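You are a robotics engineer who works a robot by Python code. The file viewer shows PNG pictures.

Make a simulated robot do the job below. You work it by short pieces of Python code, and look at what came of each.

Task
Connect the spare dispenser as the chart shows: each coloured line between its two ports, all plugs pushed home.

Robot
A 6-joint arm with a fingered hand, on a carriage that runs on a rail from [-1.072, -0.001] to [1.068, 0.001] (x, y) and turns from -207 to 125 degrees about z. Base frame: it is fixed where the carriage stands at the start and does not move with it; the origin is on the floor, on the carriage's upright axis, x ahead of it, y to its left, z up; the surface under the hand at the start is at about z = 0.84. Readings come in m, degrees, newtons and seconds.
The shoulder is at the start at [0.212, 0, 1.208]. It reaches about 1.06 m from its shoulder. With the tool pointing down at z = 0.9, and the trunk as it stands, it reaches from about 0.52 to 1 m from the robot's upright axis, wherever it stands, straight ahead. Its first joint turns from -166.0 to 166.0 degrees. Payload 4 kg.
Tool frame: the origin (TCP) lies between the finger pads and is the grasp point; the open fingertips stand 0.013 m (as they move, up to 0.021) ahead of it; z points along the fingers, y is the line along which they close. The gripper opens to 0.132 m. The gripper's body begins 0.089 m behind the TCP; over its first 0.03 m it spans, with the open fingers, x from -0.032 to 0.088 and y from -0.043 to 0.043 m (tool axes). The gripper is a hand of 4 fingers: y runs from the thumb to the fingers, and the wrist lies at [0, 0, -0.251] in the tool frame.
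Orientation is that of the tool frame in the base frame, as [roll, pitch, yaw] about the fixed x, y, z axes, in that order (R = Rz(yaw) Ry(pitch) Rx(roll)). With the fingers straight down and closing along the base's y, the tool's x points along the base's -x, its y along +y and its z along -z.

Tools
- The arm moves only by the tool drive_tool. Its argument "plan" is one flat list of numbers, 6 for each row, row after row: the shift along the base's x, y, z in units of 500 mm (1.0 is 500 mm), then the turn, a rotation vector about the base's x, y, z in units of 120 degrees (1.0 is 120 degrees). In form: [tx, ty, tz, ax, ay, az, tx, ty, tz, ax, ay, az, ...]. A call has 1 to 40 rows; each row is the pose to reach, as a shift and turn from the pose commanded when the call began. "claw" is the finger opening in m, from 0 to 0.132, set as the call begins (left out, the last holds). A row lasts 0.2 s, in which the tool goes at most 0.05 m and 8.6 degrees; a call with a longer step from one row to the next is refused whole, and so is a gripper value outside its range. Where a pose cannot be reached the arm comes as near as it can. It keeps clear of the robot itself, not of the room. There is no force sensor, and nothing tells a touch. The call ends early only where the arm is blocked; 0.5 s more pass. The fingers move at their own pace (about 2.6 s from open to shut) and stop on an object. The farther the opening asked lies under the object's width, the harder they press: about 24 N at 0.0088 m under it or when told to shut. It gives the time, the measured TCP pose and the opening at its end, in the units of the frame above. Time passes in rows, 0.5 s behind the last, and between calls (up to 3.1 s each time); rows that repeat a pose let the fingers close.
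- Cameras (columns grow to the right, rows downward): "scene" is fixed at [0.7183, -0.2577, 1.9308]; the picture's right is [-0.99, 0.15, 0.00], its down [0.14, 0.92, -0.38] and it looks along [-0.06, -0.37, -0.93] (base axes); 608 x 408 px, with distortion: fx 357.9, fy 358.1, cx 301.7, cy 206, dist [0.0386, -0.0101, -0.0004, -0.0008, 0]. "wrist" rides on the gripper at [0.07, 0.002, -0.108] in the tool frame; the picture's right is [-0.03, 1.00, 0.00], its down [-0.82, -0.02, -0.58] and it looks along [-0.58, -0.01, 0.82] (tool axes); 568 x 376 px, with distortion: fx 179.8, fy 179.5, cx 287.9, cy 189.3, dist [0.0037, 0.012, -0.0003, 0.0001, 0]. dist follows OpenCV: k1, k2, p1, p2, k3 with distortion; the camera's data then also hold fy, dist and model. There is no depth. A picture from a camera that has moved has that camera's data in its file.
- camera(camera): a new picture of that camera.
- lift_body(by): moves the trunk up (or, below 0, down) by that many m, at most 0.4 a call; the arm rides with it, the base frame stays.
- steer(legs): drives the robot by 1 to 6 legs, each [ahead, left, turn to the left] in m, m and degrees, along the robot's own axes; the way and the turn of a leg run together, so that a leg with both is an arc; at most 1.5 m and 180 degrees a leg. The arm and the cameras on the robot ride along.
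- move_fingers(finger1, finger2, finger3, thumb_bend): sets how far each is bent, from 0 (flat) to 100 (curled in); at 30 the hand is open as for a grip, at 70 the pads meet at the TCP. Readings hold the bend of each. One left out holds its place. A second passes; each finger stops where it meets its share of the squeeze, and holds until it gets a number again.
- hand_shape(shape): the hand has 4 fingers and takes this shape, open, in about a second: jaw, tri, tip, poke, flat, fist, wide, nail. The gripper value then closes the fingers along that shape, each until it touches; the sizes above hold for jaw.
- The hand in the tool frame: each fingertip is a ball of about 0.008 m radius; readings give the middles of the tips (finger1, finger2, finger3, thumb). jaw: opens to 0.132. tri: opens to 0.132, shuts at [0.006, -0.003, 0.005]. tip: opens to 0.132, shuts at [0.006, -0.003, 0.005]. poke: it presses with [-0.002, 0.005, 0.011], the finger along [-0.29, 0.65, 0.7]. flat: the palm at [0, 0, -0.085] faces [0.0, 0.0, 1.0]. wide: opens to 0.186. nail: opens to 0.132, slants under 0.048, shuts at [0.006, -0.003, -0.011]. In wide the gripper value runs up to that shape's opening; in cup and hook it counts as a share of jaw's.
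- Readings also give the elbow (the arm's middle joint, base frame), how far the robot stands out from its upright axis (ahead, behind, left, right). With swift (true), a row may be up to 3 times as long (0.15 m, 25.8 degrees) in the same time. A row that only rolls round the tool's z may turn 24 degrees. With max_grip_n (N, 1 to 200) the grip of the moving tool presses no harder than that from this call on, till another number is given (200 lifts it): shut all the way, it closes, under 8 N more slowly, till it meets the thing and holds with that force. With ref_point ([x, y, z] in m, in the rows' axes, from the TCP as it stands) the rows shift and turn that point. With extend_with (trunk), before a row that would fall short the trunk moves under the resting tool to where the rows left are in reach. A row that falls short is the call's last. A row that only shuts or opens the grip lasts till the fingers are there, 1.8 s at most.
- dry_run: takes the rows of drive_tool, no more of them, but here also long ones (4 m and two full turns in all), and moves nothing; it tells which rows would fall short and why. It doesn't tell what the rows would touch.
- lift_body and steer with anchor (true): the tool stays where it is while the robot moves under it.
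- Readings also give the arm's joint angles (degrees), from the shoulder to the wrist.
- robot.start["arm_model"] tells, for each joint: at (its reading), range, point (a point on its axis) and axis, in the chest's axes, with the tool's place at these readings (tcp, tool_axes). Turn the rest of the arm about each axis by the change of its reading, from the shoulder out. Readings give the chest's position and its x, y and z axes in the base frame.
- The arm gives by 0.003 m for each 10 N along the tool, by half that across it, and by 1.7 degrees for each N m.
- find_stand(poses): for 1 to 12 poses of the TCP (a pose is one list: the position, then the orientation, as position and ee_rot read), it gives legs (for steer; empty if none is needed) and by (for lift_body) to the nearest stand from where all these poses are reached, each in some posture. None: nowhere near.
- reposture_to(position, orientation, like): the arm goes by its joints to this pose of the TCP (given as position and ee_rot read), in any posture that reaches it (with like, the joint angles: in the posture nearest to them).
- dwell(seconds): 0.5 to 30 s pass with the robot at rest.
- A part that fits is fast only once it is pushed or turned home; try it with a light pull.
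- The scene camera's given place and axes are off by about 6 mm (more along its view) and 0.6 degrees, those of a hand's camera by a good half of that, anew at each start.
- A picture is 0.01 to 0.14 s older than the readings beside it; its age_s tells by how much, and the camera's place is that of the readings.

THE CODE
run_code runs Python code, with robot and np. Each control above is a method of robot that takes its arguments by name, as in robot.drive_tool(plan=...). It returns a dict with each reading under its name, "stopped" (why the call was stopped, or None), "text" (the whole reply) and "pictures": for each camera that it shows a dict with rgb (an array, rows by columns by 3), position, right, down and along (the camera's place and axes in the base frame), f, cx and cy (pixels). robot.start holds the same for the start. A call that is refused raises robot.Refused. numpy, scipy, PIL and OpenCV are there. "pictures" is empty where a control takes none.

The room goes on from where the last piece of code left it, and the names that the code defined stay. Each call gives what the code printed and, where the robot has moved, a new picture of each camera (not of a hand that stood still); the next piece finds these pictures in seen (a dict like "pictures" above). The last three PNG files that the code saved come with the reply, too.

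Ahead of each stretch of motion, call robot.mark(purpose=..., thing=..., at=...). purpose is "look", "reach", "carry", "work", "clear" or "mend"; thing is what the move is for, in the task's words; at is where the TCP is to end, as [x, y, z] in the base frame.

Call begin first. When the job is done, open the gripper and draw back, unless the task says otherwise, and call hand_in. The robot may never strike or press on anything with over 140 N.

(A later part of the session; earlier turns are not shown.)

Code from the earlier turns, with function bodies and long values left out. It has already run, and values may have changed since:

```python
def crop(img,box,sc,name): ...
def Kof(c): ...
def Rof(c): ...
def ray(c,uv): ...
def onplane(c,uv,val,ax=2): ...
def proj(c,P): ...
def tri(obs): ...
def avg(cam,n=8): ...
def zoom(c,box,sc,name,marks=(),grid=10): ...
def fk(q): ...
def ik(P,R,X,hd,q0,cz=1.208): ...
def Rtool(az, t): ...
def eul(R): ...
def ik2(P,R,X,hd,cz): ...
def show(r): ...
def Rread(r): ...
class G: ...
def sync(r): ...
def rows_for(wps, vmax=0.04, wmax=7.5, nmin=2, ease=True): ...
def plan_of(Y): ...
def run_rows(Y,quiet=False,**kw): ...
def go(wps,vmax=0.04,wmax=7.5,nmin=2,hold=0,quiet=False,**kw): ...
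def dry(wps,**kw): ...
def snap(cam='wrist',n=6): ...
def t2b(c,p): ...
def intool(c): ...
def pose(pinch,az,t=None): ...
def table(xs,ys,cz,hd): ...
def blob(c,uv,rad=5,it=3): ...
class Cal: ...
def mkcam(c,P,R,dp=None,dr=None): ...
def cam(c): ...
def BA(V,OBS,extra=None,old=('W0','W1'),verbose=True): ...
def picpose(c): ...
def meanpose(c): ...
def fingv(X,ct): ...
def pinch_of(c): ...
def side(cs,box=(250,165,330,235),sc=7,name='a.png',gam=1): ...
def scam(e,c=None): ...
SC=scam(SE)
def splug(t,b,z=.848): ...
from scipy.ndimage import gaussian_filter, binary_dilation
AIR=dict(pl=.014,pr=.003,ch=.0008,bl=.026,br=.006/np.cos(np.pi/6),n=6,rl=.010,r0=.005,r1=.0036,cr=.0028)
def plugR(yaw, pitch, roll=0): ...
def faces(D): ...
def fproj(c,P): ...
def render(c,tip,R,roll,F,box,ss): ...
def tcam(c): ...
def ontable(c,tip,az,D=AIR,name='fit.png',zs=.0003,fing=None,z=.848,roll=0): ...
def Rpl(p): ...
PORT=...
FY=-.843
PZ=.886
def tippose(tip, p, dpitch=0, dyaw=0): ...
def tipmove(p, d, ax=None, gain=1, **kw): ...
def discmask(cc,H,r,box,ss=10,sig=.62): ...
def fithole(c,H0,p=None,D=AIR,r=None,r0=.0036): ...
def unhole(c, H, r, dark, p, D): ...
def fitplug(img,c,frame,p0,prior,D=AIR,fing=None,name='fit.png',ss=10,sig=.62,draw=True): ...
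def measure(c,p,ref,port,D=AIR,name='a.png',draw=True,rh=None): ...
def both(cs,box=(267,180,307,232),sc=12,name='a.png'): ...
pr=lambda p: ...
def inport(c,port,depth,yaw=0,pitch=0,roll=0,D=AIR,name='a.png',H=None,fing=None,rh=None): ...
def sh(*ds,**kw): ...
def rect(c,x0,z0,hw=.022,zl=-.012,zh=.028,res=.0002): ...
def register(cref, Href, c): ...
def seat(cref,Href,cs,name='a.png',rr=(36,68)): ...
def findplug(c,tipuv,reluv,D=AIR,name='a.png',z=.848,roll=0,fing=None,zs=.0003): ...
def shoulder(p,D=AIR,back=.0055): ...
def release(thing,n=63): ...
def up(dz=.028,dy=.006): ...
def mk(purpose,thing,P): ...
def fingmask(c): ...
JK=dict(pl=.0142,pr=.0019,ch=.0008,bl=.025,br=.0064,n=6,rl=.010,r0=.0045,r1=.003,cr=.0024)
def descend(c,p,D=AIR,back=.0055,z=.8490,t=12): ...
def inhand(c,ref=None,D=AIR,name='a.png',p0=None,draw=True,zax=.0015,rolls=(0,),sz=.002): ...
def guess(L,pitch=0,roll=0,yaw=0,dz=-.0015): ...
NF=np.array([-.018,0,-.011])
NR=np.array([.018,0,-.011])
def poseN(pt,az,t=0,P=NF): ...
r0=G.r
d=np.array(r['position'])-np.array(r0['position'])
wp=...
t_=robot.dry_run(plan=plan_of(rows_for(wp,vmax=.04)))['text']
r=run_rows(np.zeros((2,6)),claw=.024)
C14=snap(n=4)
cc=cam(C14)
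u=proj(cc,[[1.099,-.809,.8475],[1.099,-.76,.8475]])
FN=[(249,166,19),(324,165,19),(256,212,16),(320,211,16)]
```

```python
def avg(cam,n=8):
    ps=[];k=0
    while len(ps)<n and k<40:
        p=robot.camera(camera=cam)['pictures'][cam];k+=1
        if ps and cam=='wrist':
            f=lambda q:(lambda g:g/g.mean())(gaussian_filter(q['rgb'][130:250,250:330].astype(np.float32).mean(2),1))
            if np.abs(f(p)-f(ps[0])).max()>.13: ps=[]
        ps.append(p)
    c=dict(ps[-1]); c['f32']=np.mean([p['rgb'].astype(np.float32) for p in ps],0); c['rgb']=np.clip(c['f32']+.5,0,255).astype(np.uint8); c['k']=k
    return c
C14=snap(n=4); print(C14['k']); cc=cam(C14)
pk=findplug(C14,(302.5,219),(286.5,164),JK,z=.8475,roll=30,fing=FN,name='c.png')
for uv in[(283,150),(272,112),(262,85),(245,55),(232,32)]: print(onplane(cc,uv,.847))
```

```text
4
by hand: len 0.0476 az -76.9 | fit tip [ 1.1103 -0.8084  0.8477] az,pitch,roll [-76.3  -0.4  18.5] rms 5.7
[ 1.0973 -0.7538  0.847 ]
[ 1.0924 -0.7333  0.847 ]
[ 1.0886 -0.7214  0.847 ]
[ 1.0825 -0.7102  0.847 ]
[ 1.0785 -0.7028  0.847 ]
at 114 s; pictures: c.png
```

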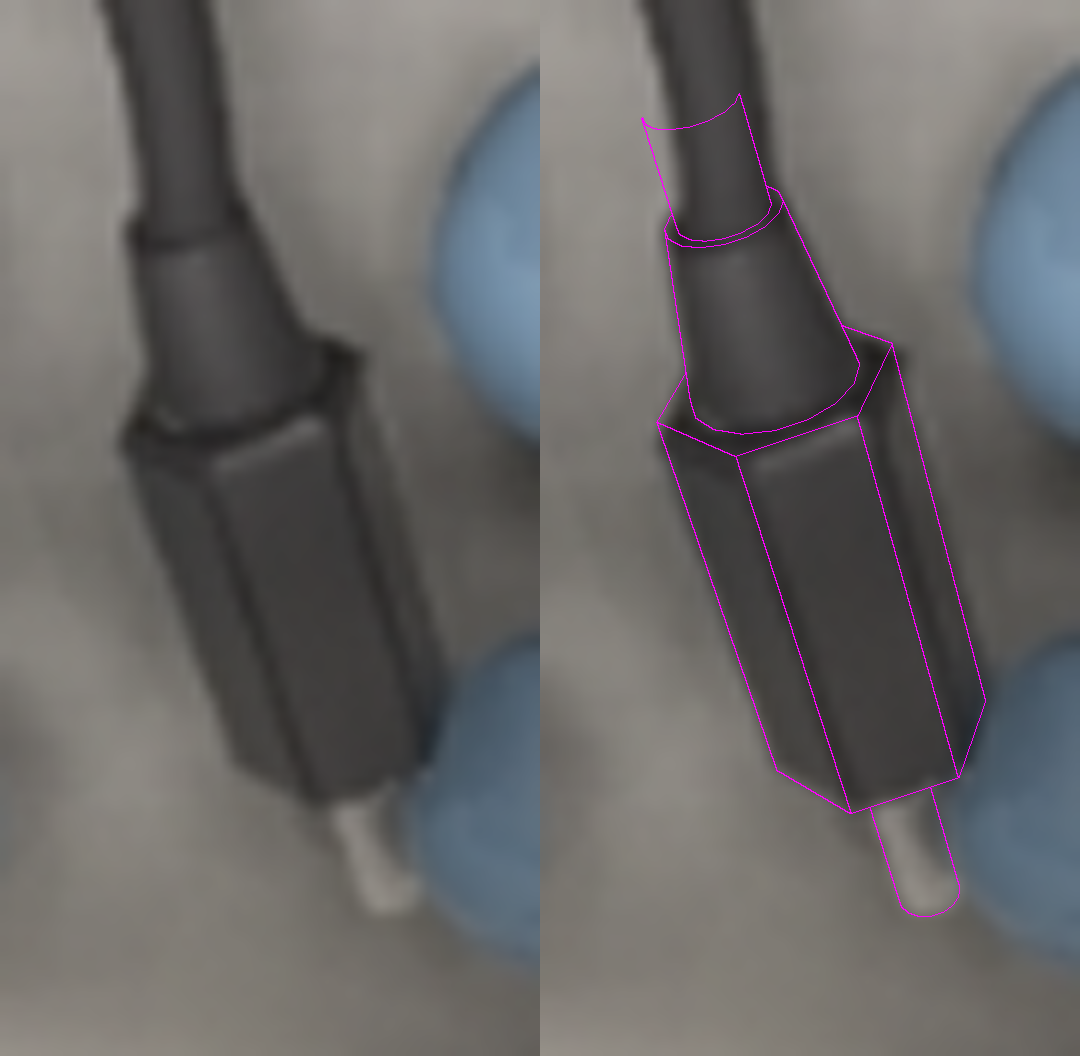

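```python
def nf_of(c): P,R=meanpose(c); return P+R@NF
q=shoulder(pk,JK,.0055); off=G.P+G.R@NF-nf_of(C14); off[2]=0; print(q,off)
r=go([poseN([1.1045+off[0],-.785,.853],-80),poseN([q[0]+off[0],q[1]+off[1],.852],-76)],vmax=.016,wmax=6)
C15=snap(n=4); cc=cam(C15); u=proj(cc,[pk[:3],shoulder(pk,JK,.01)-[0,0,.002]])
pk=findplug(C15,u[0],u[1],JK,z=.8475,roll=25,fing=FN,name='c.png'); print(shoulder(pk,JK)-nf_of(C15))
```

```text
[ 1.0998 -0.765   0.8495] [-0.0007 -0.0005  0.    ]
5 rows; cmd [ 1.0947 -0.748   0.841 ] err mm [ 1.5 -1.1 -0.9] deg [-0.19  0.36 -0.  ] w 0.0237 q [8.6, 50.2, 0.0, 69.2, -0.5, 60.7, -64.4] t 114.9
by hand: len 0.0495 az -76.3 | fit tip [ 1.1142 -0.8082  0.8474] az,pitch,roll [-71.1  -0.3  13.9] rms 9.9
[-0.0003  0.0009 -0.0018]
at 115 s; pictures: scene, wrist, c.png
```

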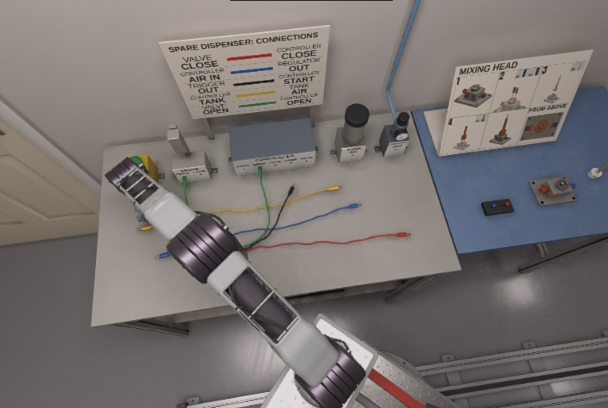

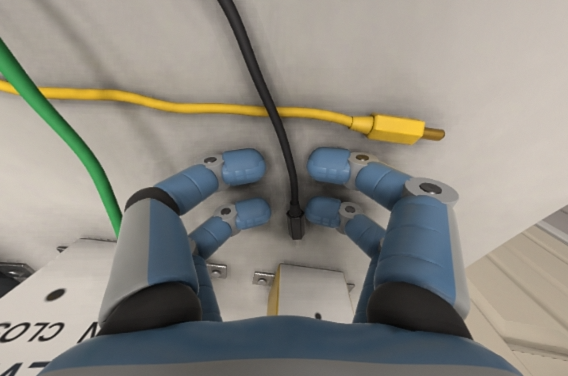

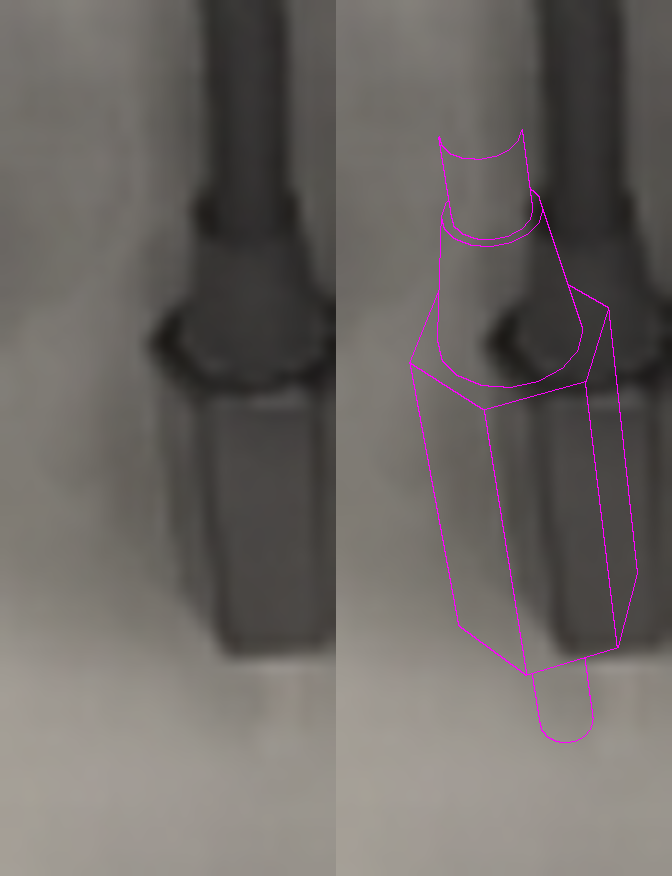

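```python
C15=snap(n=4)
pk=findplug(C15,(297.5,245.5),(295,203),JK,z=.8475,roll=30,fing=FN,name='c.png'); d=shoulder(pk,JK)-nf_of(C15); print(d)
def azof(R): return np.degrees(np.arctan2(-R[1,0],-R[0,0]))
def descendN(c,p,D=AIR,back=.0055,z=.8452,daz=0):
    d=shoulder(p,D,back)-nf_of(c); q=G.P+G.R@NF+d; q[2]=z
    az=azof(G.R)+(p[3]+daz-azof(cam(c)['tR'])+180)%360-180
    return go([poseN(q+[0,0,.006],az),poseN(q,az)],vmax=.014)
def shut(n=10,rows=5):
    r=run_rows(np.zeros((rows,6)),claw=0.0,max_grip_n=n); print(r['width'],r['fingertips']); return r
if np.linalg.norm(d[:2])<.009 and abs(pk[3]+75)<5:
    r=descendN(C15,pk,JK); C16=snap(n=3); r=shut(12); C17=snap(n=4); both([C16,C17],box=(245,140,330,260),sc=7,name='b.png')
```

```text
by hand: len 0.0486 az -73.4 | fit tip [ 1.1176 -0.8061  0.8474] az,pitch,roll [-72.7  -1.4  29.9] rms 4.6
[ 0.0042  0.0034 -0.0018]
2 rows; cmd [ 1.0979 -0.7449  0.8342] err mm [ 1.2 -0.4  3. ] deg [-0.21  0.35 -0.2 ] w 0.0242 q [8.2, 50.4, 0.0, 69.4, -0.4, 60.3, -67.2] t 115.8
5 rows; cmd [ 1.0979 -0.7449  0.8342] err mm [ 0.1 -0.3  4.3] deg [-0.41  0.29 -0.1 ] w 0.0 q [8.2, 50.2, 0.0, 69.5, -0.5, 60.1, -67.2] t 117.3
0.0 [[0.0185, 0.0079, -0.0105], [-0.019, 0.0088, -0.0098], [-0.0184, -0.0072, -0.0084], [0.018, -0.0088, -0.0106]]
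at 118 s; pictures: scene, wrist, c.png, b.png
```

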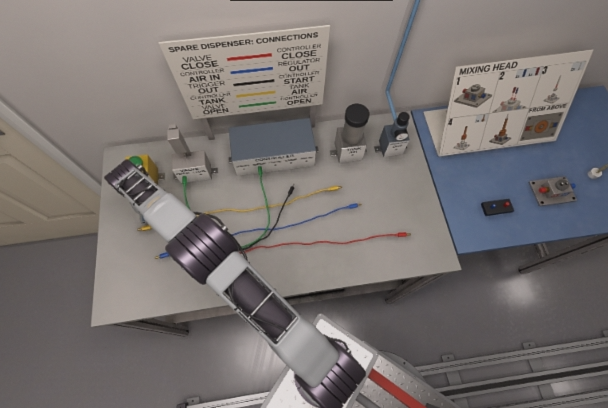

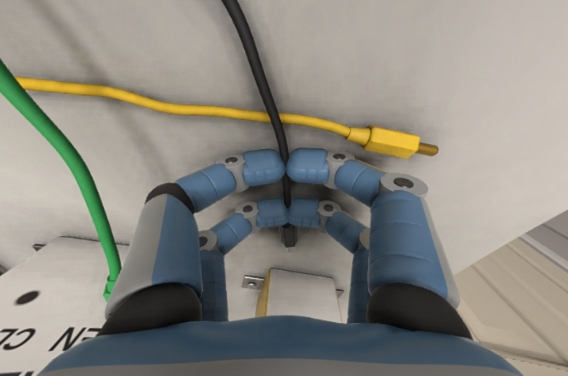

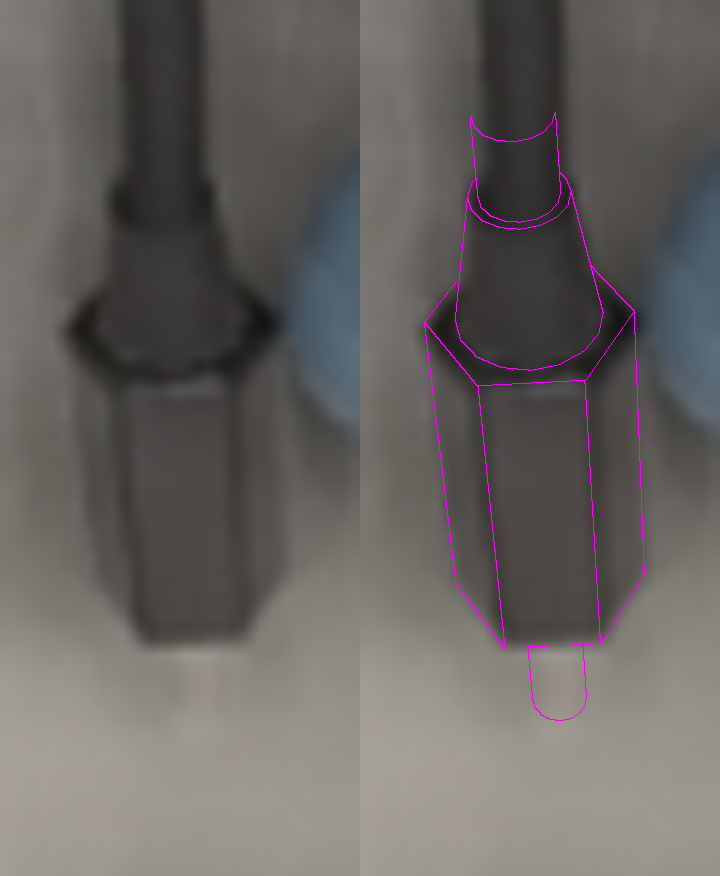

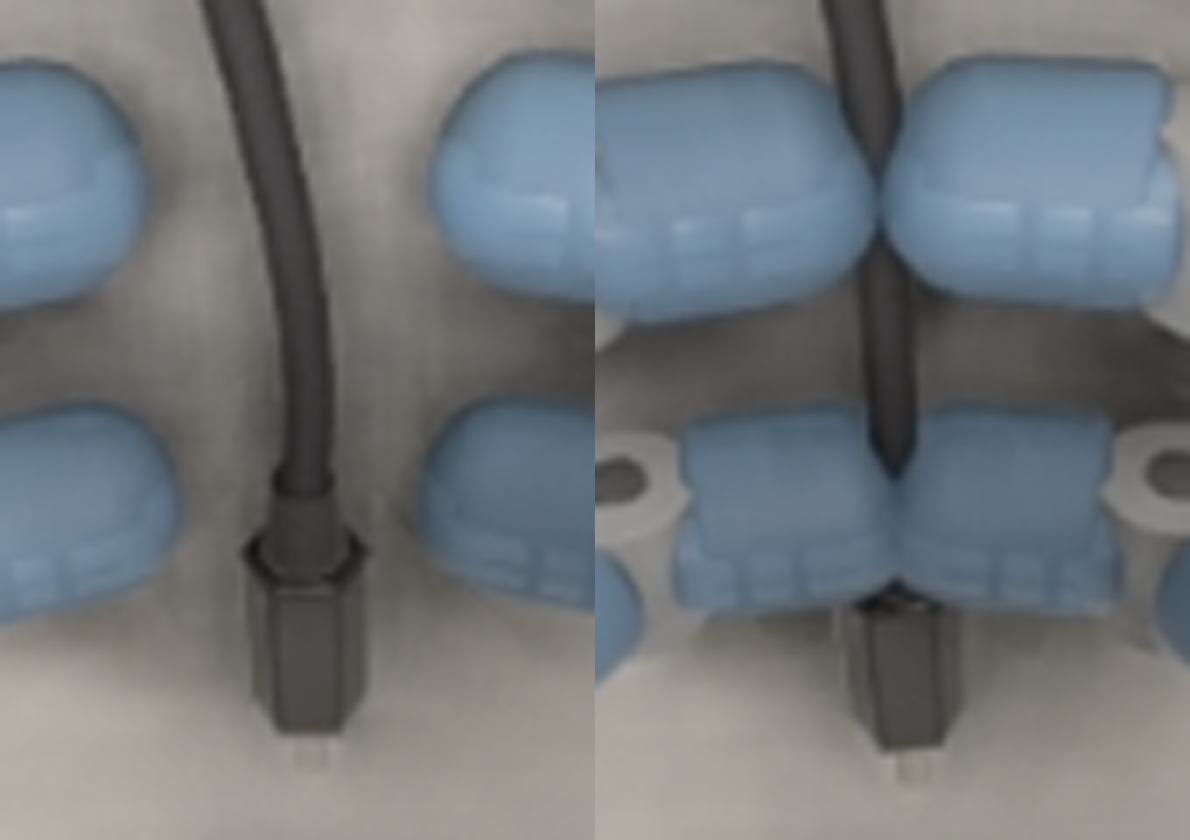

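```python
mk('carry','black line, near plug, to TRIGGER OUT',poseN([1.145,-.812,.888],270)[0])
r=run_rows(np.array([[0,0,.007,0,0,0],[0,0,.015,0,0,0],[.003,-.001,.024,0,0,0],[.008,-.002,.032,0,0,0]],float)); print(r['width'],r['fingertips'])
C18=snap(n=4); print(C18['k']); both([C17,C18],box=(255,150,320,260),sc=8,name='b.png')
```

```text
4 rows; cmd [ 1.1059 -0.7469  0.8662] err mm [ 0.9  0.6 -0.6] deg [-0.21  0.35 -0.2 ] w 0.0 q [7.8, 49.6, 0.0, 66.2, -0.5, 64.2, -66.8] t 119.0
0.0 [[0.018, 0.0081, -0.011], [-0.0182, 0.005, -0.0109], [-0.0184, -0.0048, -0.0113], [0.0184, -0.0079, -0.0104]]
4
at 119 s; pictures: scene, wrist, b.png
```

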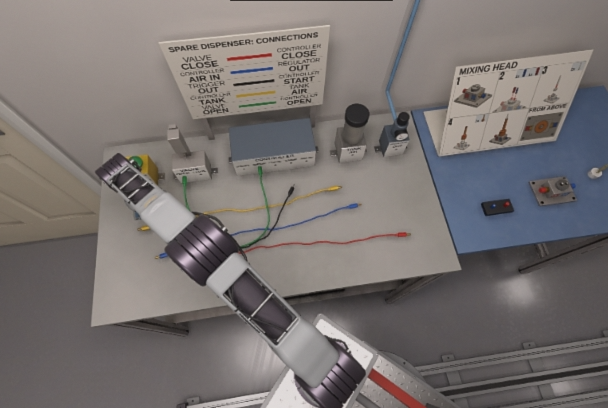

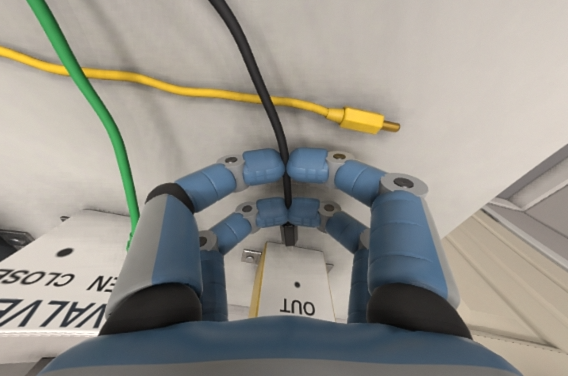

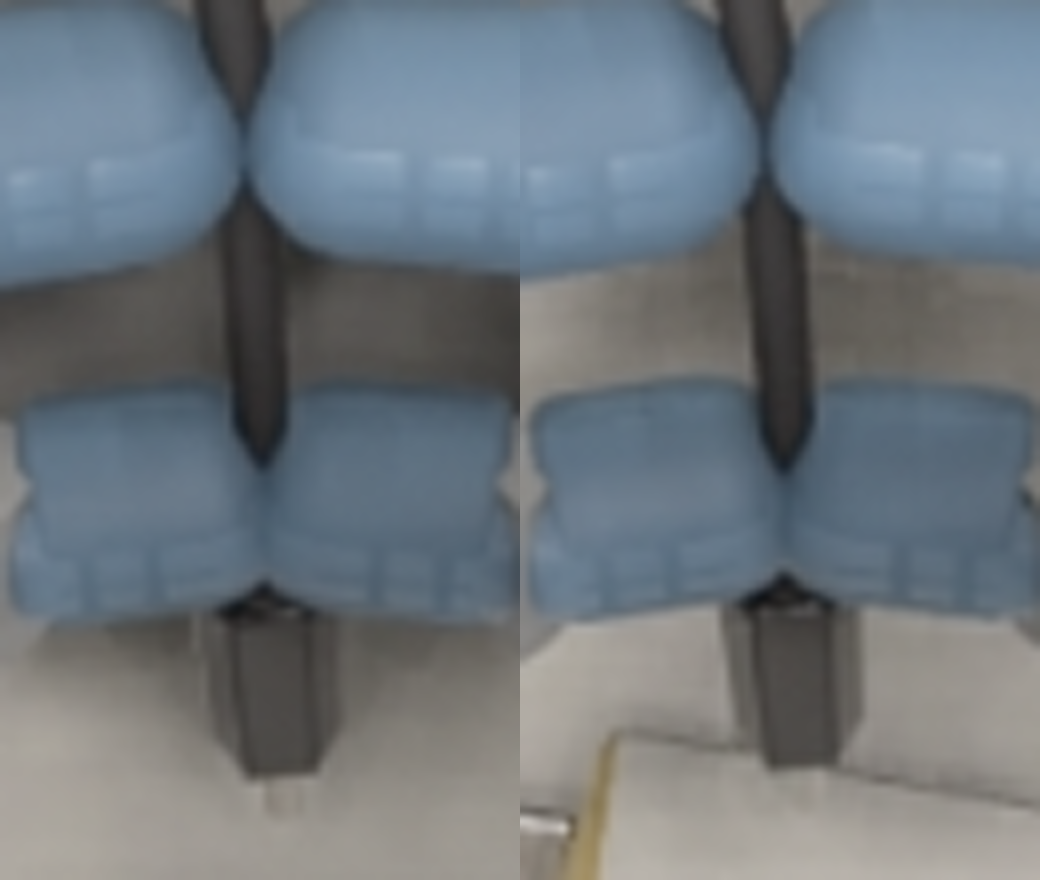

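```python
PIN=NF; RH=Rtool(0,0).T; T=0
def fingmask(c):
    v=proj(tcam(c),[-.018,0,-.011])[1]+1; u=proj(tcam(c),[-.018,c['tips'][1:3,1].mean(),-.011])[0]
    return [(u-13,v,15.5),(u+13,v,15.5),(u-26,v+1,16),(u+26,v+1,16),(u,v-3,14),(u,v-16,16)]
def zax_of(c,zaxis=.8475): return nf_of(c)[2]-zaxis
print(nf_of(C17))
p17,refk=inhand(C17,None,JK,p0=guess(.046,0,30,dz=-.002),zax=zax_of(C17),name='b.png')
p18,_=inhand(C18,refk,JK,p0=p17,sz=.001,draw=False)
H,rk,dk,e=fithole(C18,[PORT['trig'],FY,PZ],r0=.0026); print(H,rk,dk,e)
```

```text
[ 1.1042 -0.7625  0.8484]
tip mm (level, from PIN) [47.9  1.6 -2.1] yaw/pitch/roll [ 3.5 -5.  28.8] pinch in plug [-47.9   2.1  -2. ] rms 4.6 px [290.53 250.01]
tip mm (level, from PIN) [47.4  1.4 -3.5] yaw/pitch/roll [ 2.2 -7.  28.4] pinch in plug [-47.5   0.5  -2.3] rms 6.0 px [290.28 248.37]
[ 1.1442 -0.843   0.8855] 0.0025940161878476187 0.7884324007613664 1.7925949220616941
at 119 s; pictures: b.png
```

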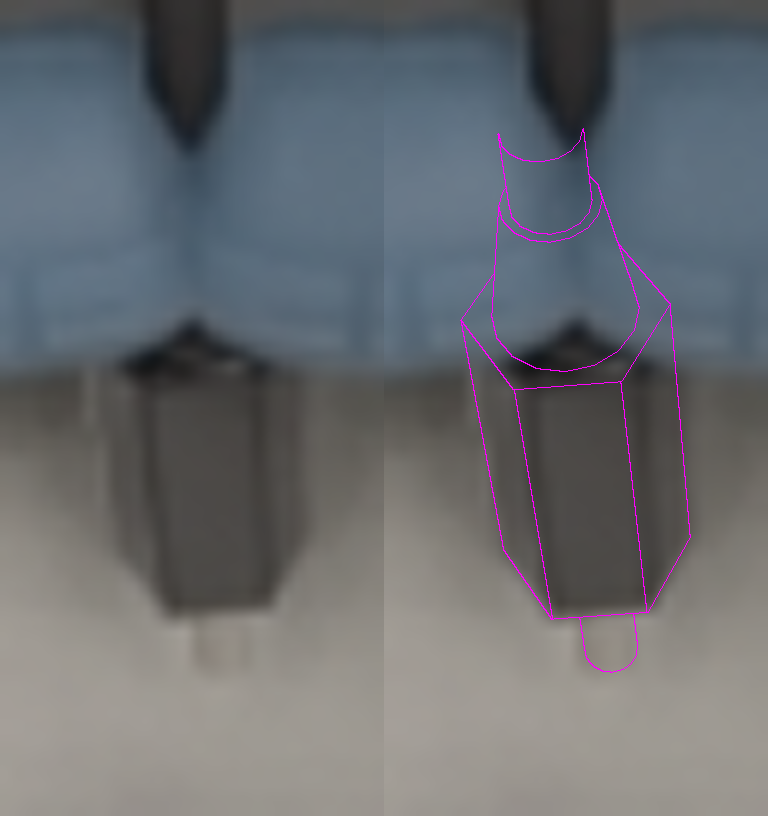

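```python
def inhand(c,ref=None,D=AIR,name='a.png',p0=None,draw=True,rolls=(0,),pp=None):
    pin=c['tips'][1:3].mean(0)*[0,1,0]+PIN;best=None
    ref=np.array([-(D['pl']+D['bl']+.0077),0,.001]) if ref is None else ref
    pp=pp or G.pp
    for dr in rolls:
        q0=np.array(p0,float)+[0,0,0,0,0,dr]
        pr=lambda p:np.r_[((pin-p[:3])@Rpl(p)-ref)/np.array([.0003,.0004,.002]),(p[4]-pp[0])/pp[1],(p[5]-q0[5])/20]
        p,e,sd=fitplug(c['f32'],tcam(c),RH,q0,pr,D,fingmask(c),name,draw=False)
        if best is None or e<best[1]: best=(p,e,pr)
    p,e,pr=best
    if draw: p,e,sd=fitplug(c['f32'],tcam(c),RH,p,pr,D,fingmask(c),name)
    rf=(pin-p[:3])@Rpl(p); print('tip mm (from pinch)',((p[:3]-PIN)@RH*1e3).round(1),'yaw/pitch/roll',p[3:].round(1),'pinch in plug',(rf*1e3).round(1),'rms',round(e,1),'px',proj(tcam(c),p[:3]).round(2))
    return p,rf
G.pp=(-.5,.5)
p17,_=inhand(C17,None,JK,p0=guess(.047,0,30,2,dz=0),draw=False); print(nf_of(C17)[2]+((p17[:3]-PIN)@RH)[2])
p18,_=inhand(C18,None,JK,p0=p17,name='b.png')
PORT['trig']=1.1445; RH_JK=.0026
r=go([tippose([PORT['trig'],FY+.012,PZ-.0003],p18)],vmax=.02,wmax=6)
C19=snap(n=5); p19,e,ax=measure(C19,p18,None,'trig',JK,rh=RH_JK)
```

```text
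tip mm (from pinch) [46.9  0.7 -0.1] yaw/pitch/roll [-0.  -0.7 25.1] pinch in plug [-46.9   0.   -0.4] rms 6.1 px [289.51 251.35]
0.8482712372008302
tip mm (from pinch) [46.8  1.3 -1.1] yaw/pitch/roll [ 1.7 -0.9 27.5] pinch in plug [-46.8   0.2   0.4] rms 6.6 px [290.14 250.28]
5 rows; cmd [ 1.1451 -0.7663  0.8748] err mm [ 0.9 -1.4 -0.7] deg [-0.22  0.33  0.06] w 0.0 q [6.2, 55.7, 0.0, 52.6, -1.1, 71.1, -46.3] t 120.4
tip mm (from pinch) [46.8  1.4 -1. ] yaw/pitch/roll [ 1.8 -0.8 26.9] pinch in plug [-46.8   0.2   0.3] rms 6.8 px [290.25 250.33]
hole px [288.36 258.26] [ 1.1429 -0.843   0.8859] rms 3.6 | tip-hole mm [ 2.2 11.7 -0.2] | world yaw,pitch 0.1 0.3 | tip(cmd)-tip [-0.5  0.4  0.1]
at 121 s; pictures: scene, wrist, b.png, a.png
```

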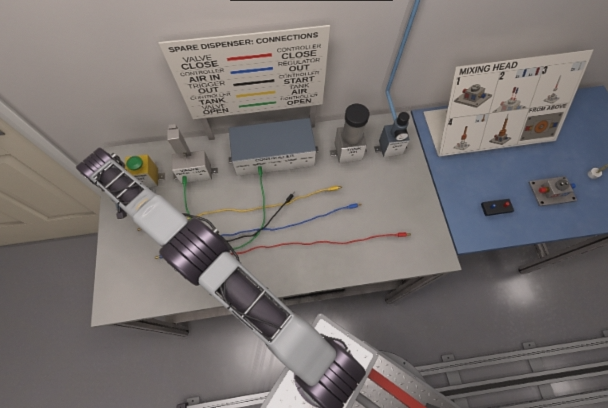

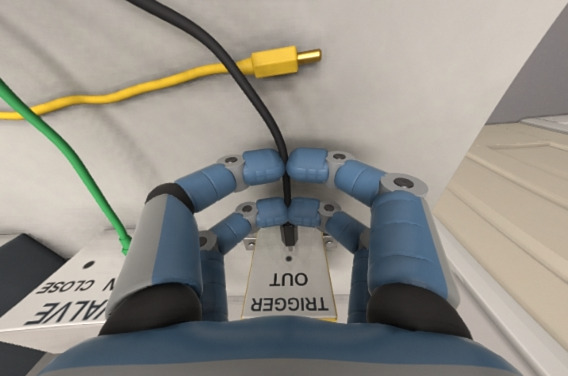

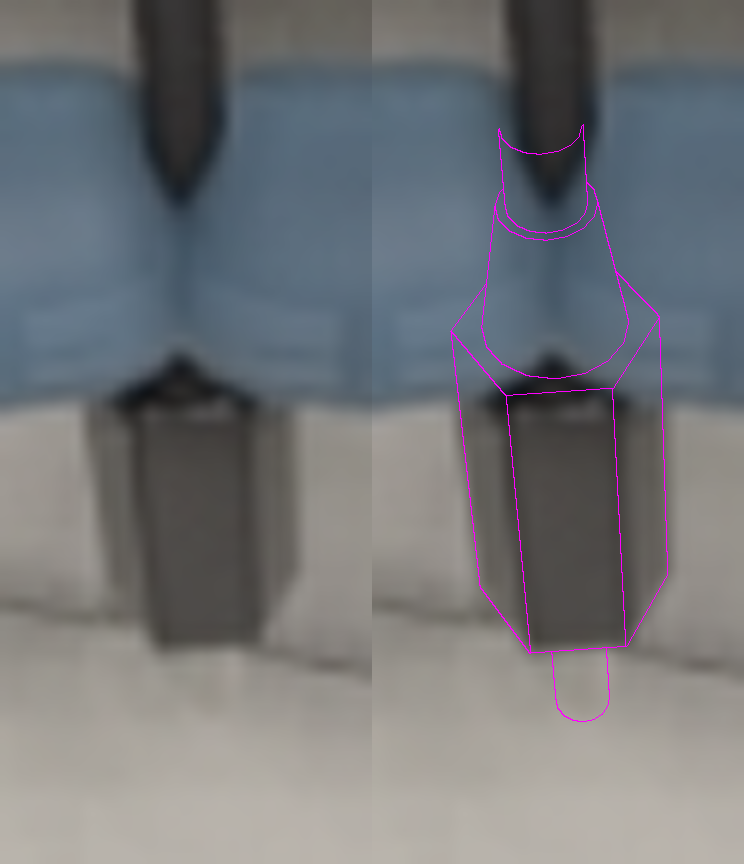

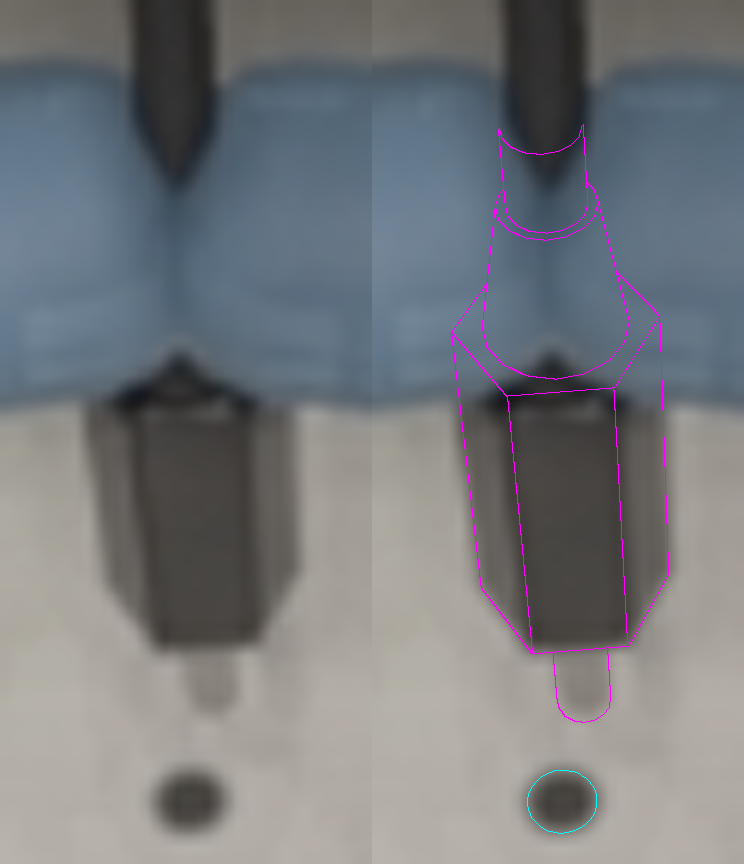

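```python
r=go([tipmove(p19,np.array([0,.003,0])-e)],vmax=.006)
C20=snap(n=5); p20,e,ax=measure(C20,p19,None,'trig',JK,rh=RH_JK)
```

```text
3 rows; cmd [ 1.1429 -0.775   0.875 ] err mm [ 1.  -0.1 -0.6] deg [-0.22  0.33  0.16] w 0.0 q [6.8, 56.8, 0.0, 50.5, -1.1, 72.1, -47.0] t 121.6
tip mm (from pinch) [46.8  1.4 -1. ] yaw/pitch/roll [ 1.9 -0.8 28.2] pinch in plug [-46.8   0.3   0.4] rms 6.3 px [290.23 250.34]
hole px [290.03 252.98] [ 1.1431 -0.843   0.8858] rms 6.0 | tip-hole mm [ 0.3  3.8 -0.1] | world yaw,pitch 0.4 0.4 | tip(cmd)-tip [-1.1 -0.5  0.3]
at 122 s; pictures: scene, wrist, a.png
```

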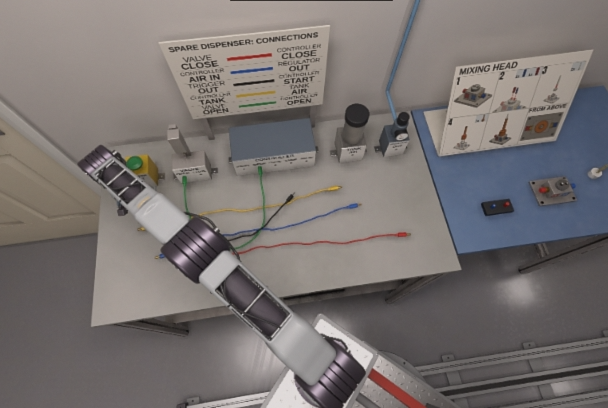

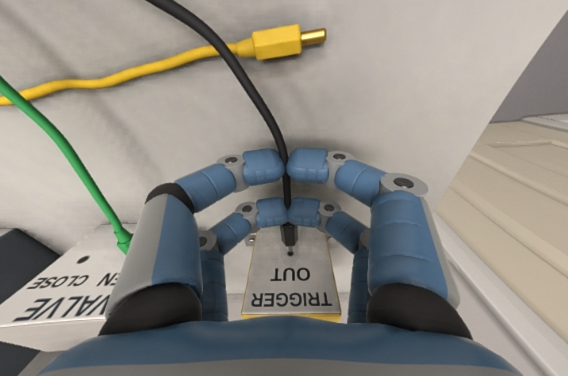

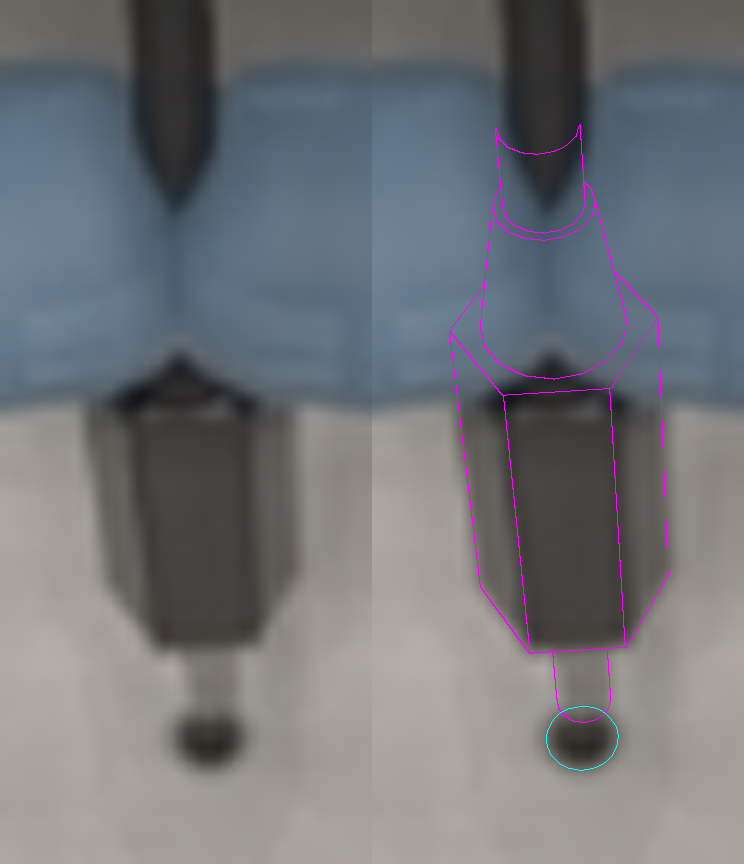

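```python
mk('work','black plug into TRIGGER OUT',G.P+[0,-.019,0])
r=sh([-.0002,-.008,0],vmax=.004); print(r['fingertips'])
C21=snap(n=4); both([C20,C21],box=(272,215,308,265),sc=12,name='b.png')
```

```text
4 rows; cmd [ 1.1427 -0.783   0.875 ] err mm [ 0.6  0.1 -0.9] deg [-0.32  0.33  0.16] w 0.0 q [7.2, 57.9, 0.0, 48.3, -1.1, 73.2, -47.4] t 122.8
[[0.0183, 0.0075, -0.0109], [-0.0182, 0.005, -0.0109], [-0.0184, -0.0048, -0.0113], [0.0184, -0.0079, -0.0104]]
at 123 s; pictures: scene, wrist, b.png
```

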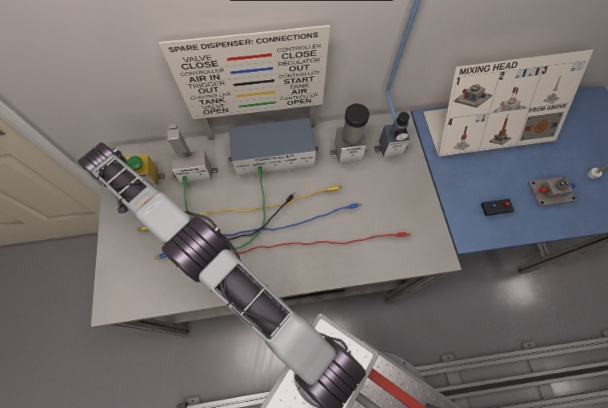

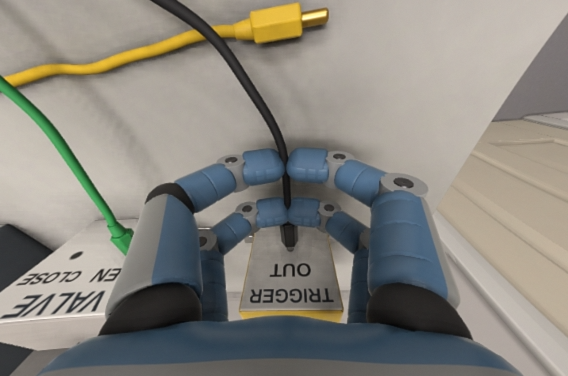

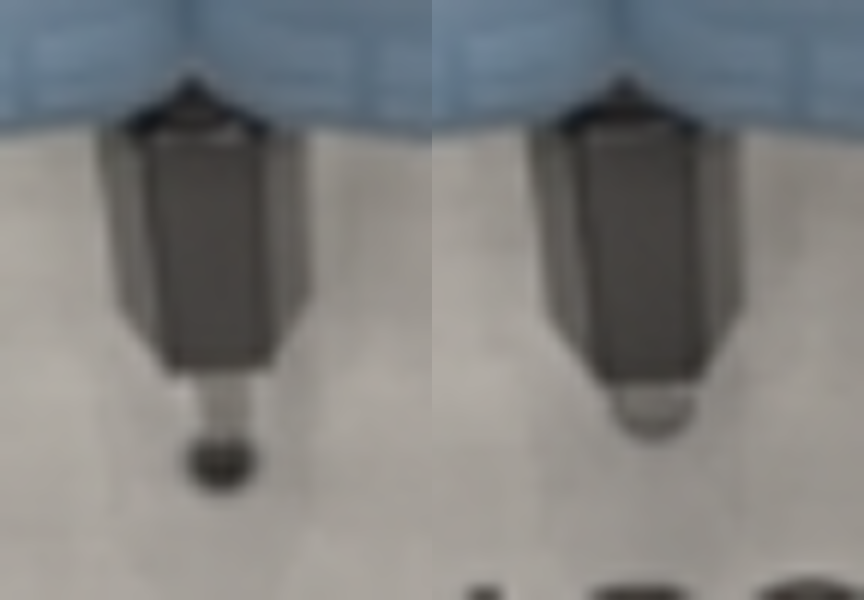

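```python
r=sh([0,-.002,.0015],[0,-.015,.0017],vmax=.004,max_grip_n=200); print(r['fingertips'])
C22=snap(n=5); HC=fithole(C19,[PORT['trig'],FY,PZ],r=RH_JK)[0]; seat(C19,HC,[C21,C22],rr=(26,64))
```

```text
6 rows; cmd [ 1.1427 -0.798   0.8767] err mm [ 2.6  4.6 -2.3] deg [-0.22  0.43  0.16] w 0.0 q [7.7, 60.1, 0.0, 43.7, -1.1, 75.7, -48.0] t 124.4
[[0.0179, 0.0051, -0.0117], [-0.0179, 0.0036, -0.0125], [-0.0188, -0.0038, -0.0117], [0.017, -0.0061, -0.0121]]
[ 1.1427 -0.843   0.8871] 0.98 pinch [ 1.1427 -0.7995  0.8867]
[ 1.1449 -0.843   0.8845] 0.95 pinch [ 1.1454 -0.8105  0.8853]
at 125 s; pictures: scene, wrist, a.png
```

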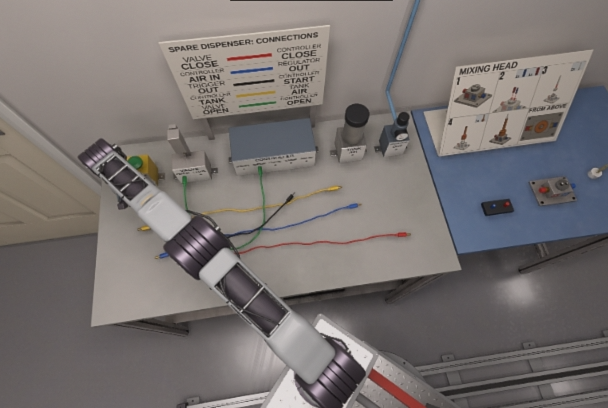

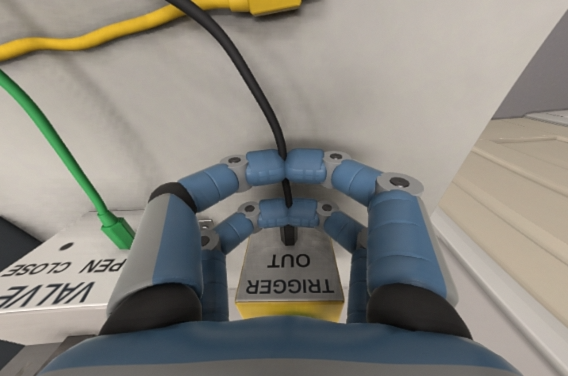

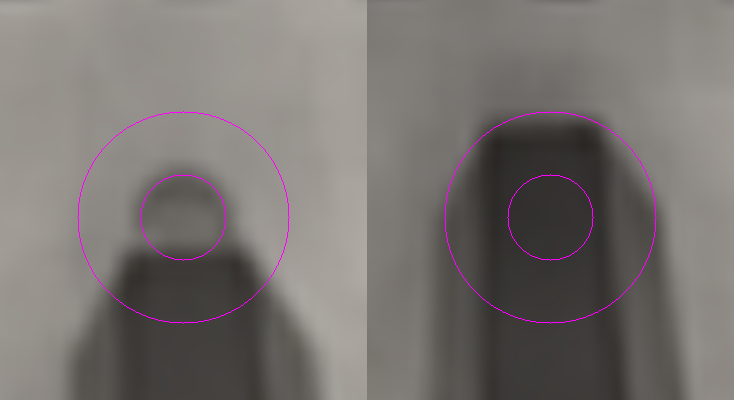

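```python
r=sh([0,.0058,0],vmax=.006)
C23=snap(n=5); seat(C19,HC,[C22,C23],rr=(26,64))
S5=snap('scene',4); zoom(S5,(225,160,345,260),9,'b.png')
```

```text
2 rows; cmd [ 1.1427 -0.7922  0.8767] err mm [ 0.8 -0.1 -2.3] deg [-0.32  0.33  0.06] w 0.0 q [7.6, 59.5, 0.0, 44.9, -1.2, 74.9, -47.9] t 125.2
[ 1.1449 -0.843   0.8845] 0.95 pinch [ 1.1454 -0.8105  0.8853]
[ 1.1443 -0.843   0.8849] 0.95 pinch [ 1.1437 -0.8099  0.8852]
at 125 s; pictures: scene, wrist, a.png, b.png
```

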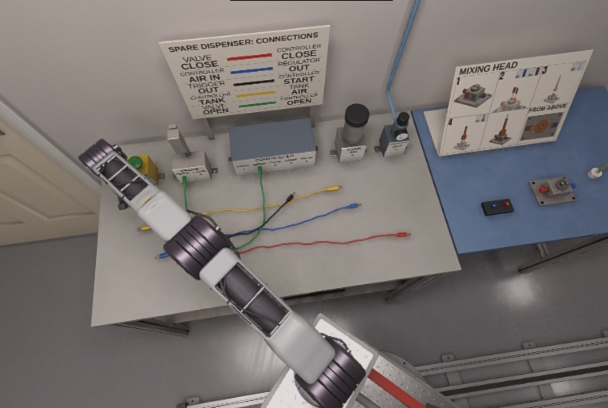

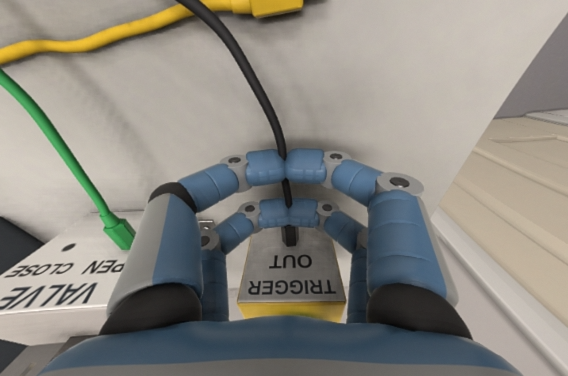

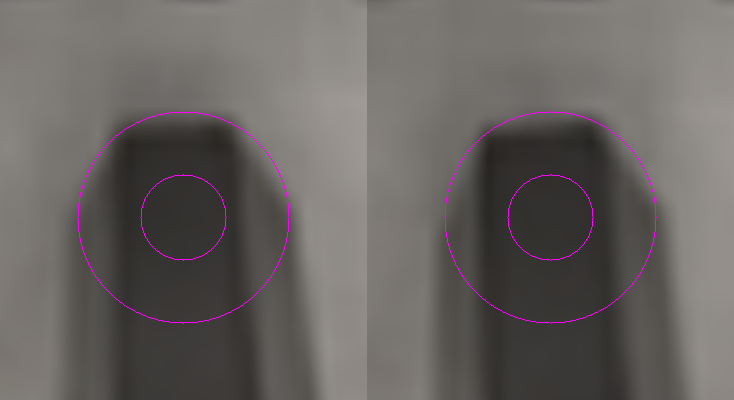

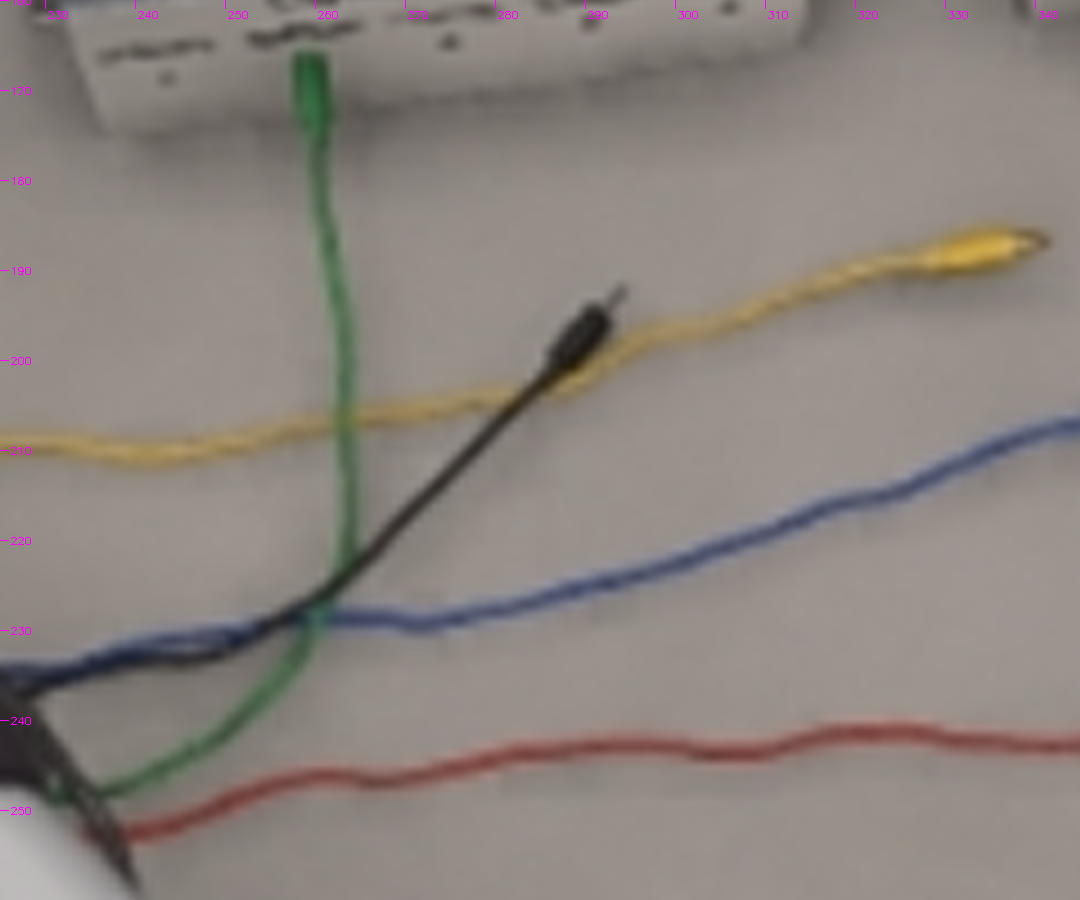

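```python
def releaseN(thing,w=.022,rows=2):
    mk('clear',thing,G.P+[0,.008,.03]); return run_rows(np.zeros((rows,6)),claw=w,quiet=True)
a=onplane(SC,(294.5,191.7),.849);b=onplane(SC,(284.5,202.3),.851);c_=onplane(SC,(263,223.5),.86);print(a,b,c_,np.degrees(np.arctan2(*(a-b)[1::-1])),np.degrees(np.arctan2(*(b-c_)[1::-1])))
r=releaseN('black plug in TRIGGER OUT'); print(r['width'])
q=b+(c_-b)*.25; az=np.degrees(np.arctan2(*(b-c_)[1::-1]))
mk('reach','black line, other plug',poseN([q[0],q[1],.853],az)[0])
r=go([up(.03,.012),poseN([.95,-.74,.945],-105),poseN([.76,-.715,.925],az+5),poseN([q[0],q[1],.895],az)],vmax=.04)
D1=snap(n=4); zoom(D1,(170,20,400,250),5,'a.png')
```

```text
[ 0.6637 -0.7524  0.849 ] [ 0.7017 -0.7184  0.851 ] [ 0.7788 -0.6521  0.86  ] -138.17424898712784 -139.31986052048453
0.0235
14 rows; cmd [ 0.7346 -0.6901  0.884 ] err mm [ 0.9 -0.  -0.3] deg [0.02 0.28 0.12] w 0.0234 q [38.3, 22.6, 0.0, 113.3, -0.4, 44.2, -30.8] t 129.5
at 130 s; pictures: scene, wrist, a.png
```

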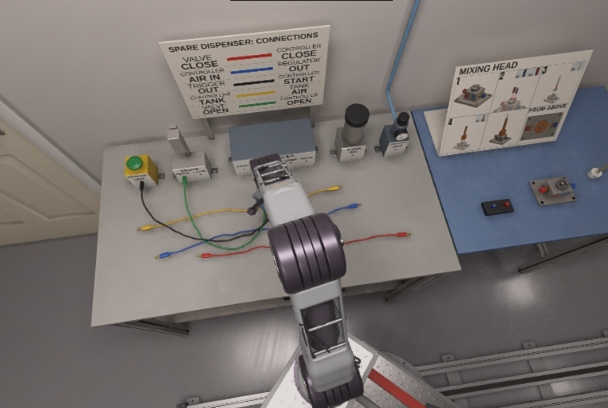

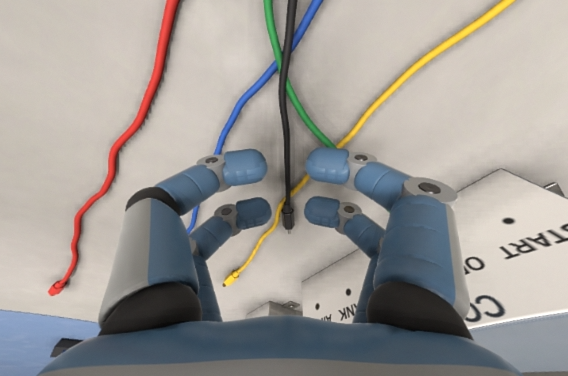

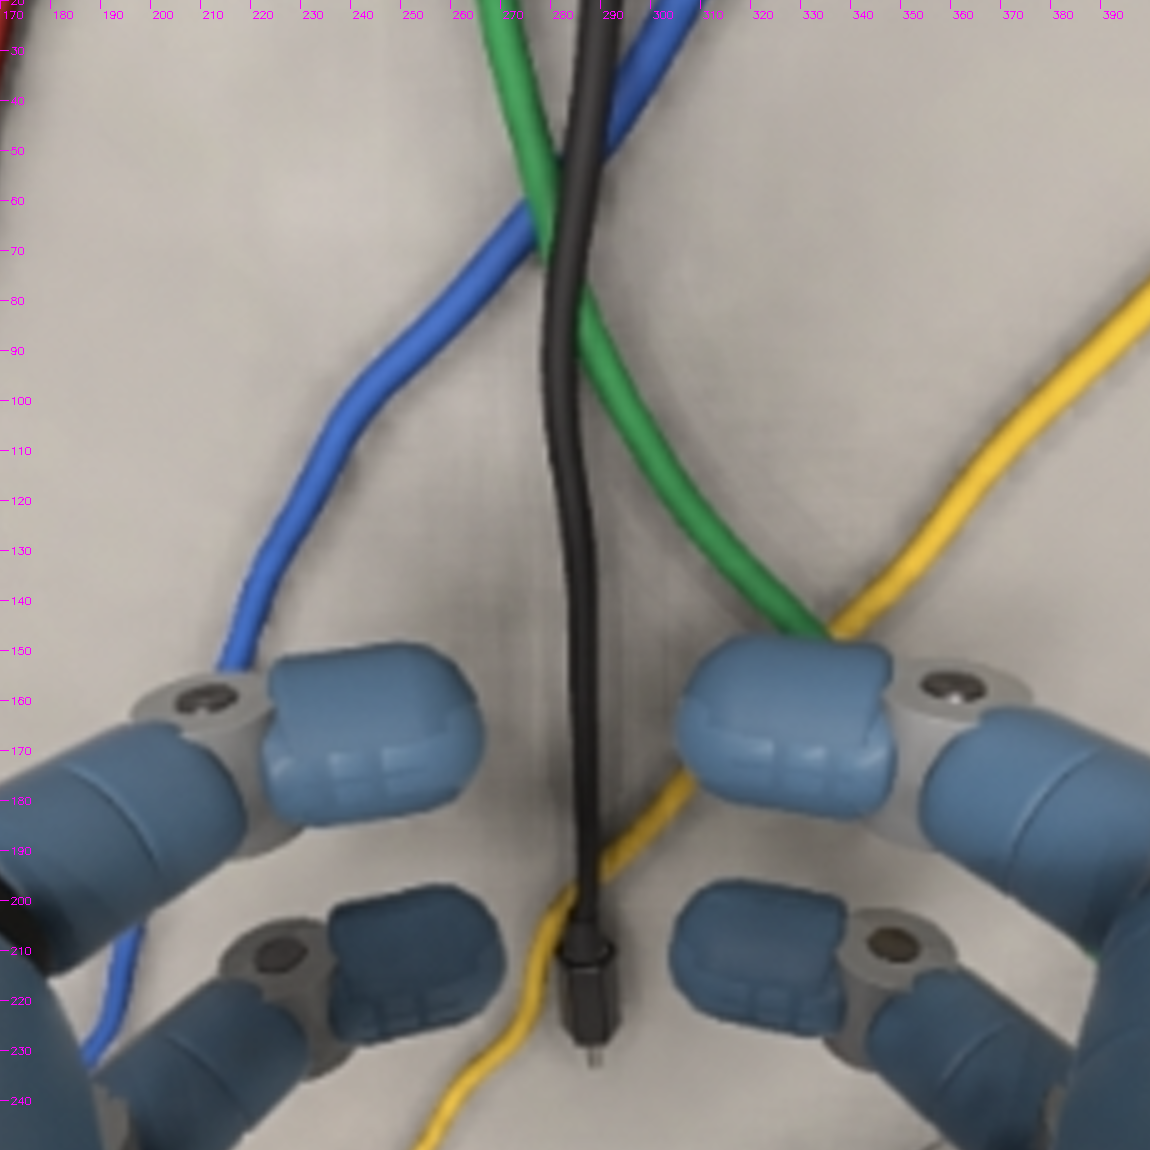

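```python
cc=cam(D1); F_=-cc['tR'][:,0]; Y_=cc['tR'][:,1]
o_=onplane(cc,(287.6,196),.8495)
def sl(uv,z): d=onplane(cc,uv,z)-o_; return (round(-d@F_*1e3,1),round(d@Y_*1e3,1))
print('black',[sl(uv,z) for uv,z in[((287.2,180),.8505),((286.6,160),.852),((286.2,140),.853),((284,115),.8545),((282,90),.856),((284,65),.857)]])
print('yellow',[sl(uv,.844) for uv in[(295,189),(307,177),(337,146)]],'green',[sl(uv,z) for uv,z in[((333,148),.86),((318,134),.857),((303,114),.854),((291,93),.852)]])
pk=findplug(D1,(289,232),(287,202),JK,z=.8475,roll=[0,30],fing=FN+[(278,212,4),(276,222,3)],name='c.png',zs=.001); print(o_,azof(cc['tR']))
```

```text
black [(np.float64(19.3), np.float64(0.1)), (np.float64(40.3), np.float64(0.1)), (np.float64(57.9), np.float64(0.3)), (np.float64(76.6), np.float64(-0.8)), (np.float64(92.3), np.float64(-1.5)), (np.float64(105.5), np.float64(0.3))]
yellow [(np.float64(4.4), np.float64(7.4)), (np.float64(18.1), np.float64(18.7)), (np.float64(48.4), np.float64(42.7))] green [(np.float64(53.5), np.float64(35.5)), (np.float64(63.4), np.float64(23.9)), (np.float64(76.9), np.float64(12.7)), (np.float64(90.0), np.float64(4.4))]
by hand: len 0.0457 az -137.8 | fit tip [ 0.6629 -0.7522  0.8473] az,pitch,roll [-137.    -0.9   29. ] rms 7.2
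[ 0.7064 -0.7141  0.8495] -139.2572663337891
at 130 s; pictures: c.png
```

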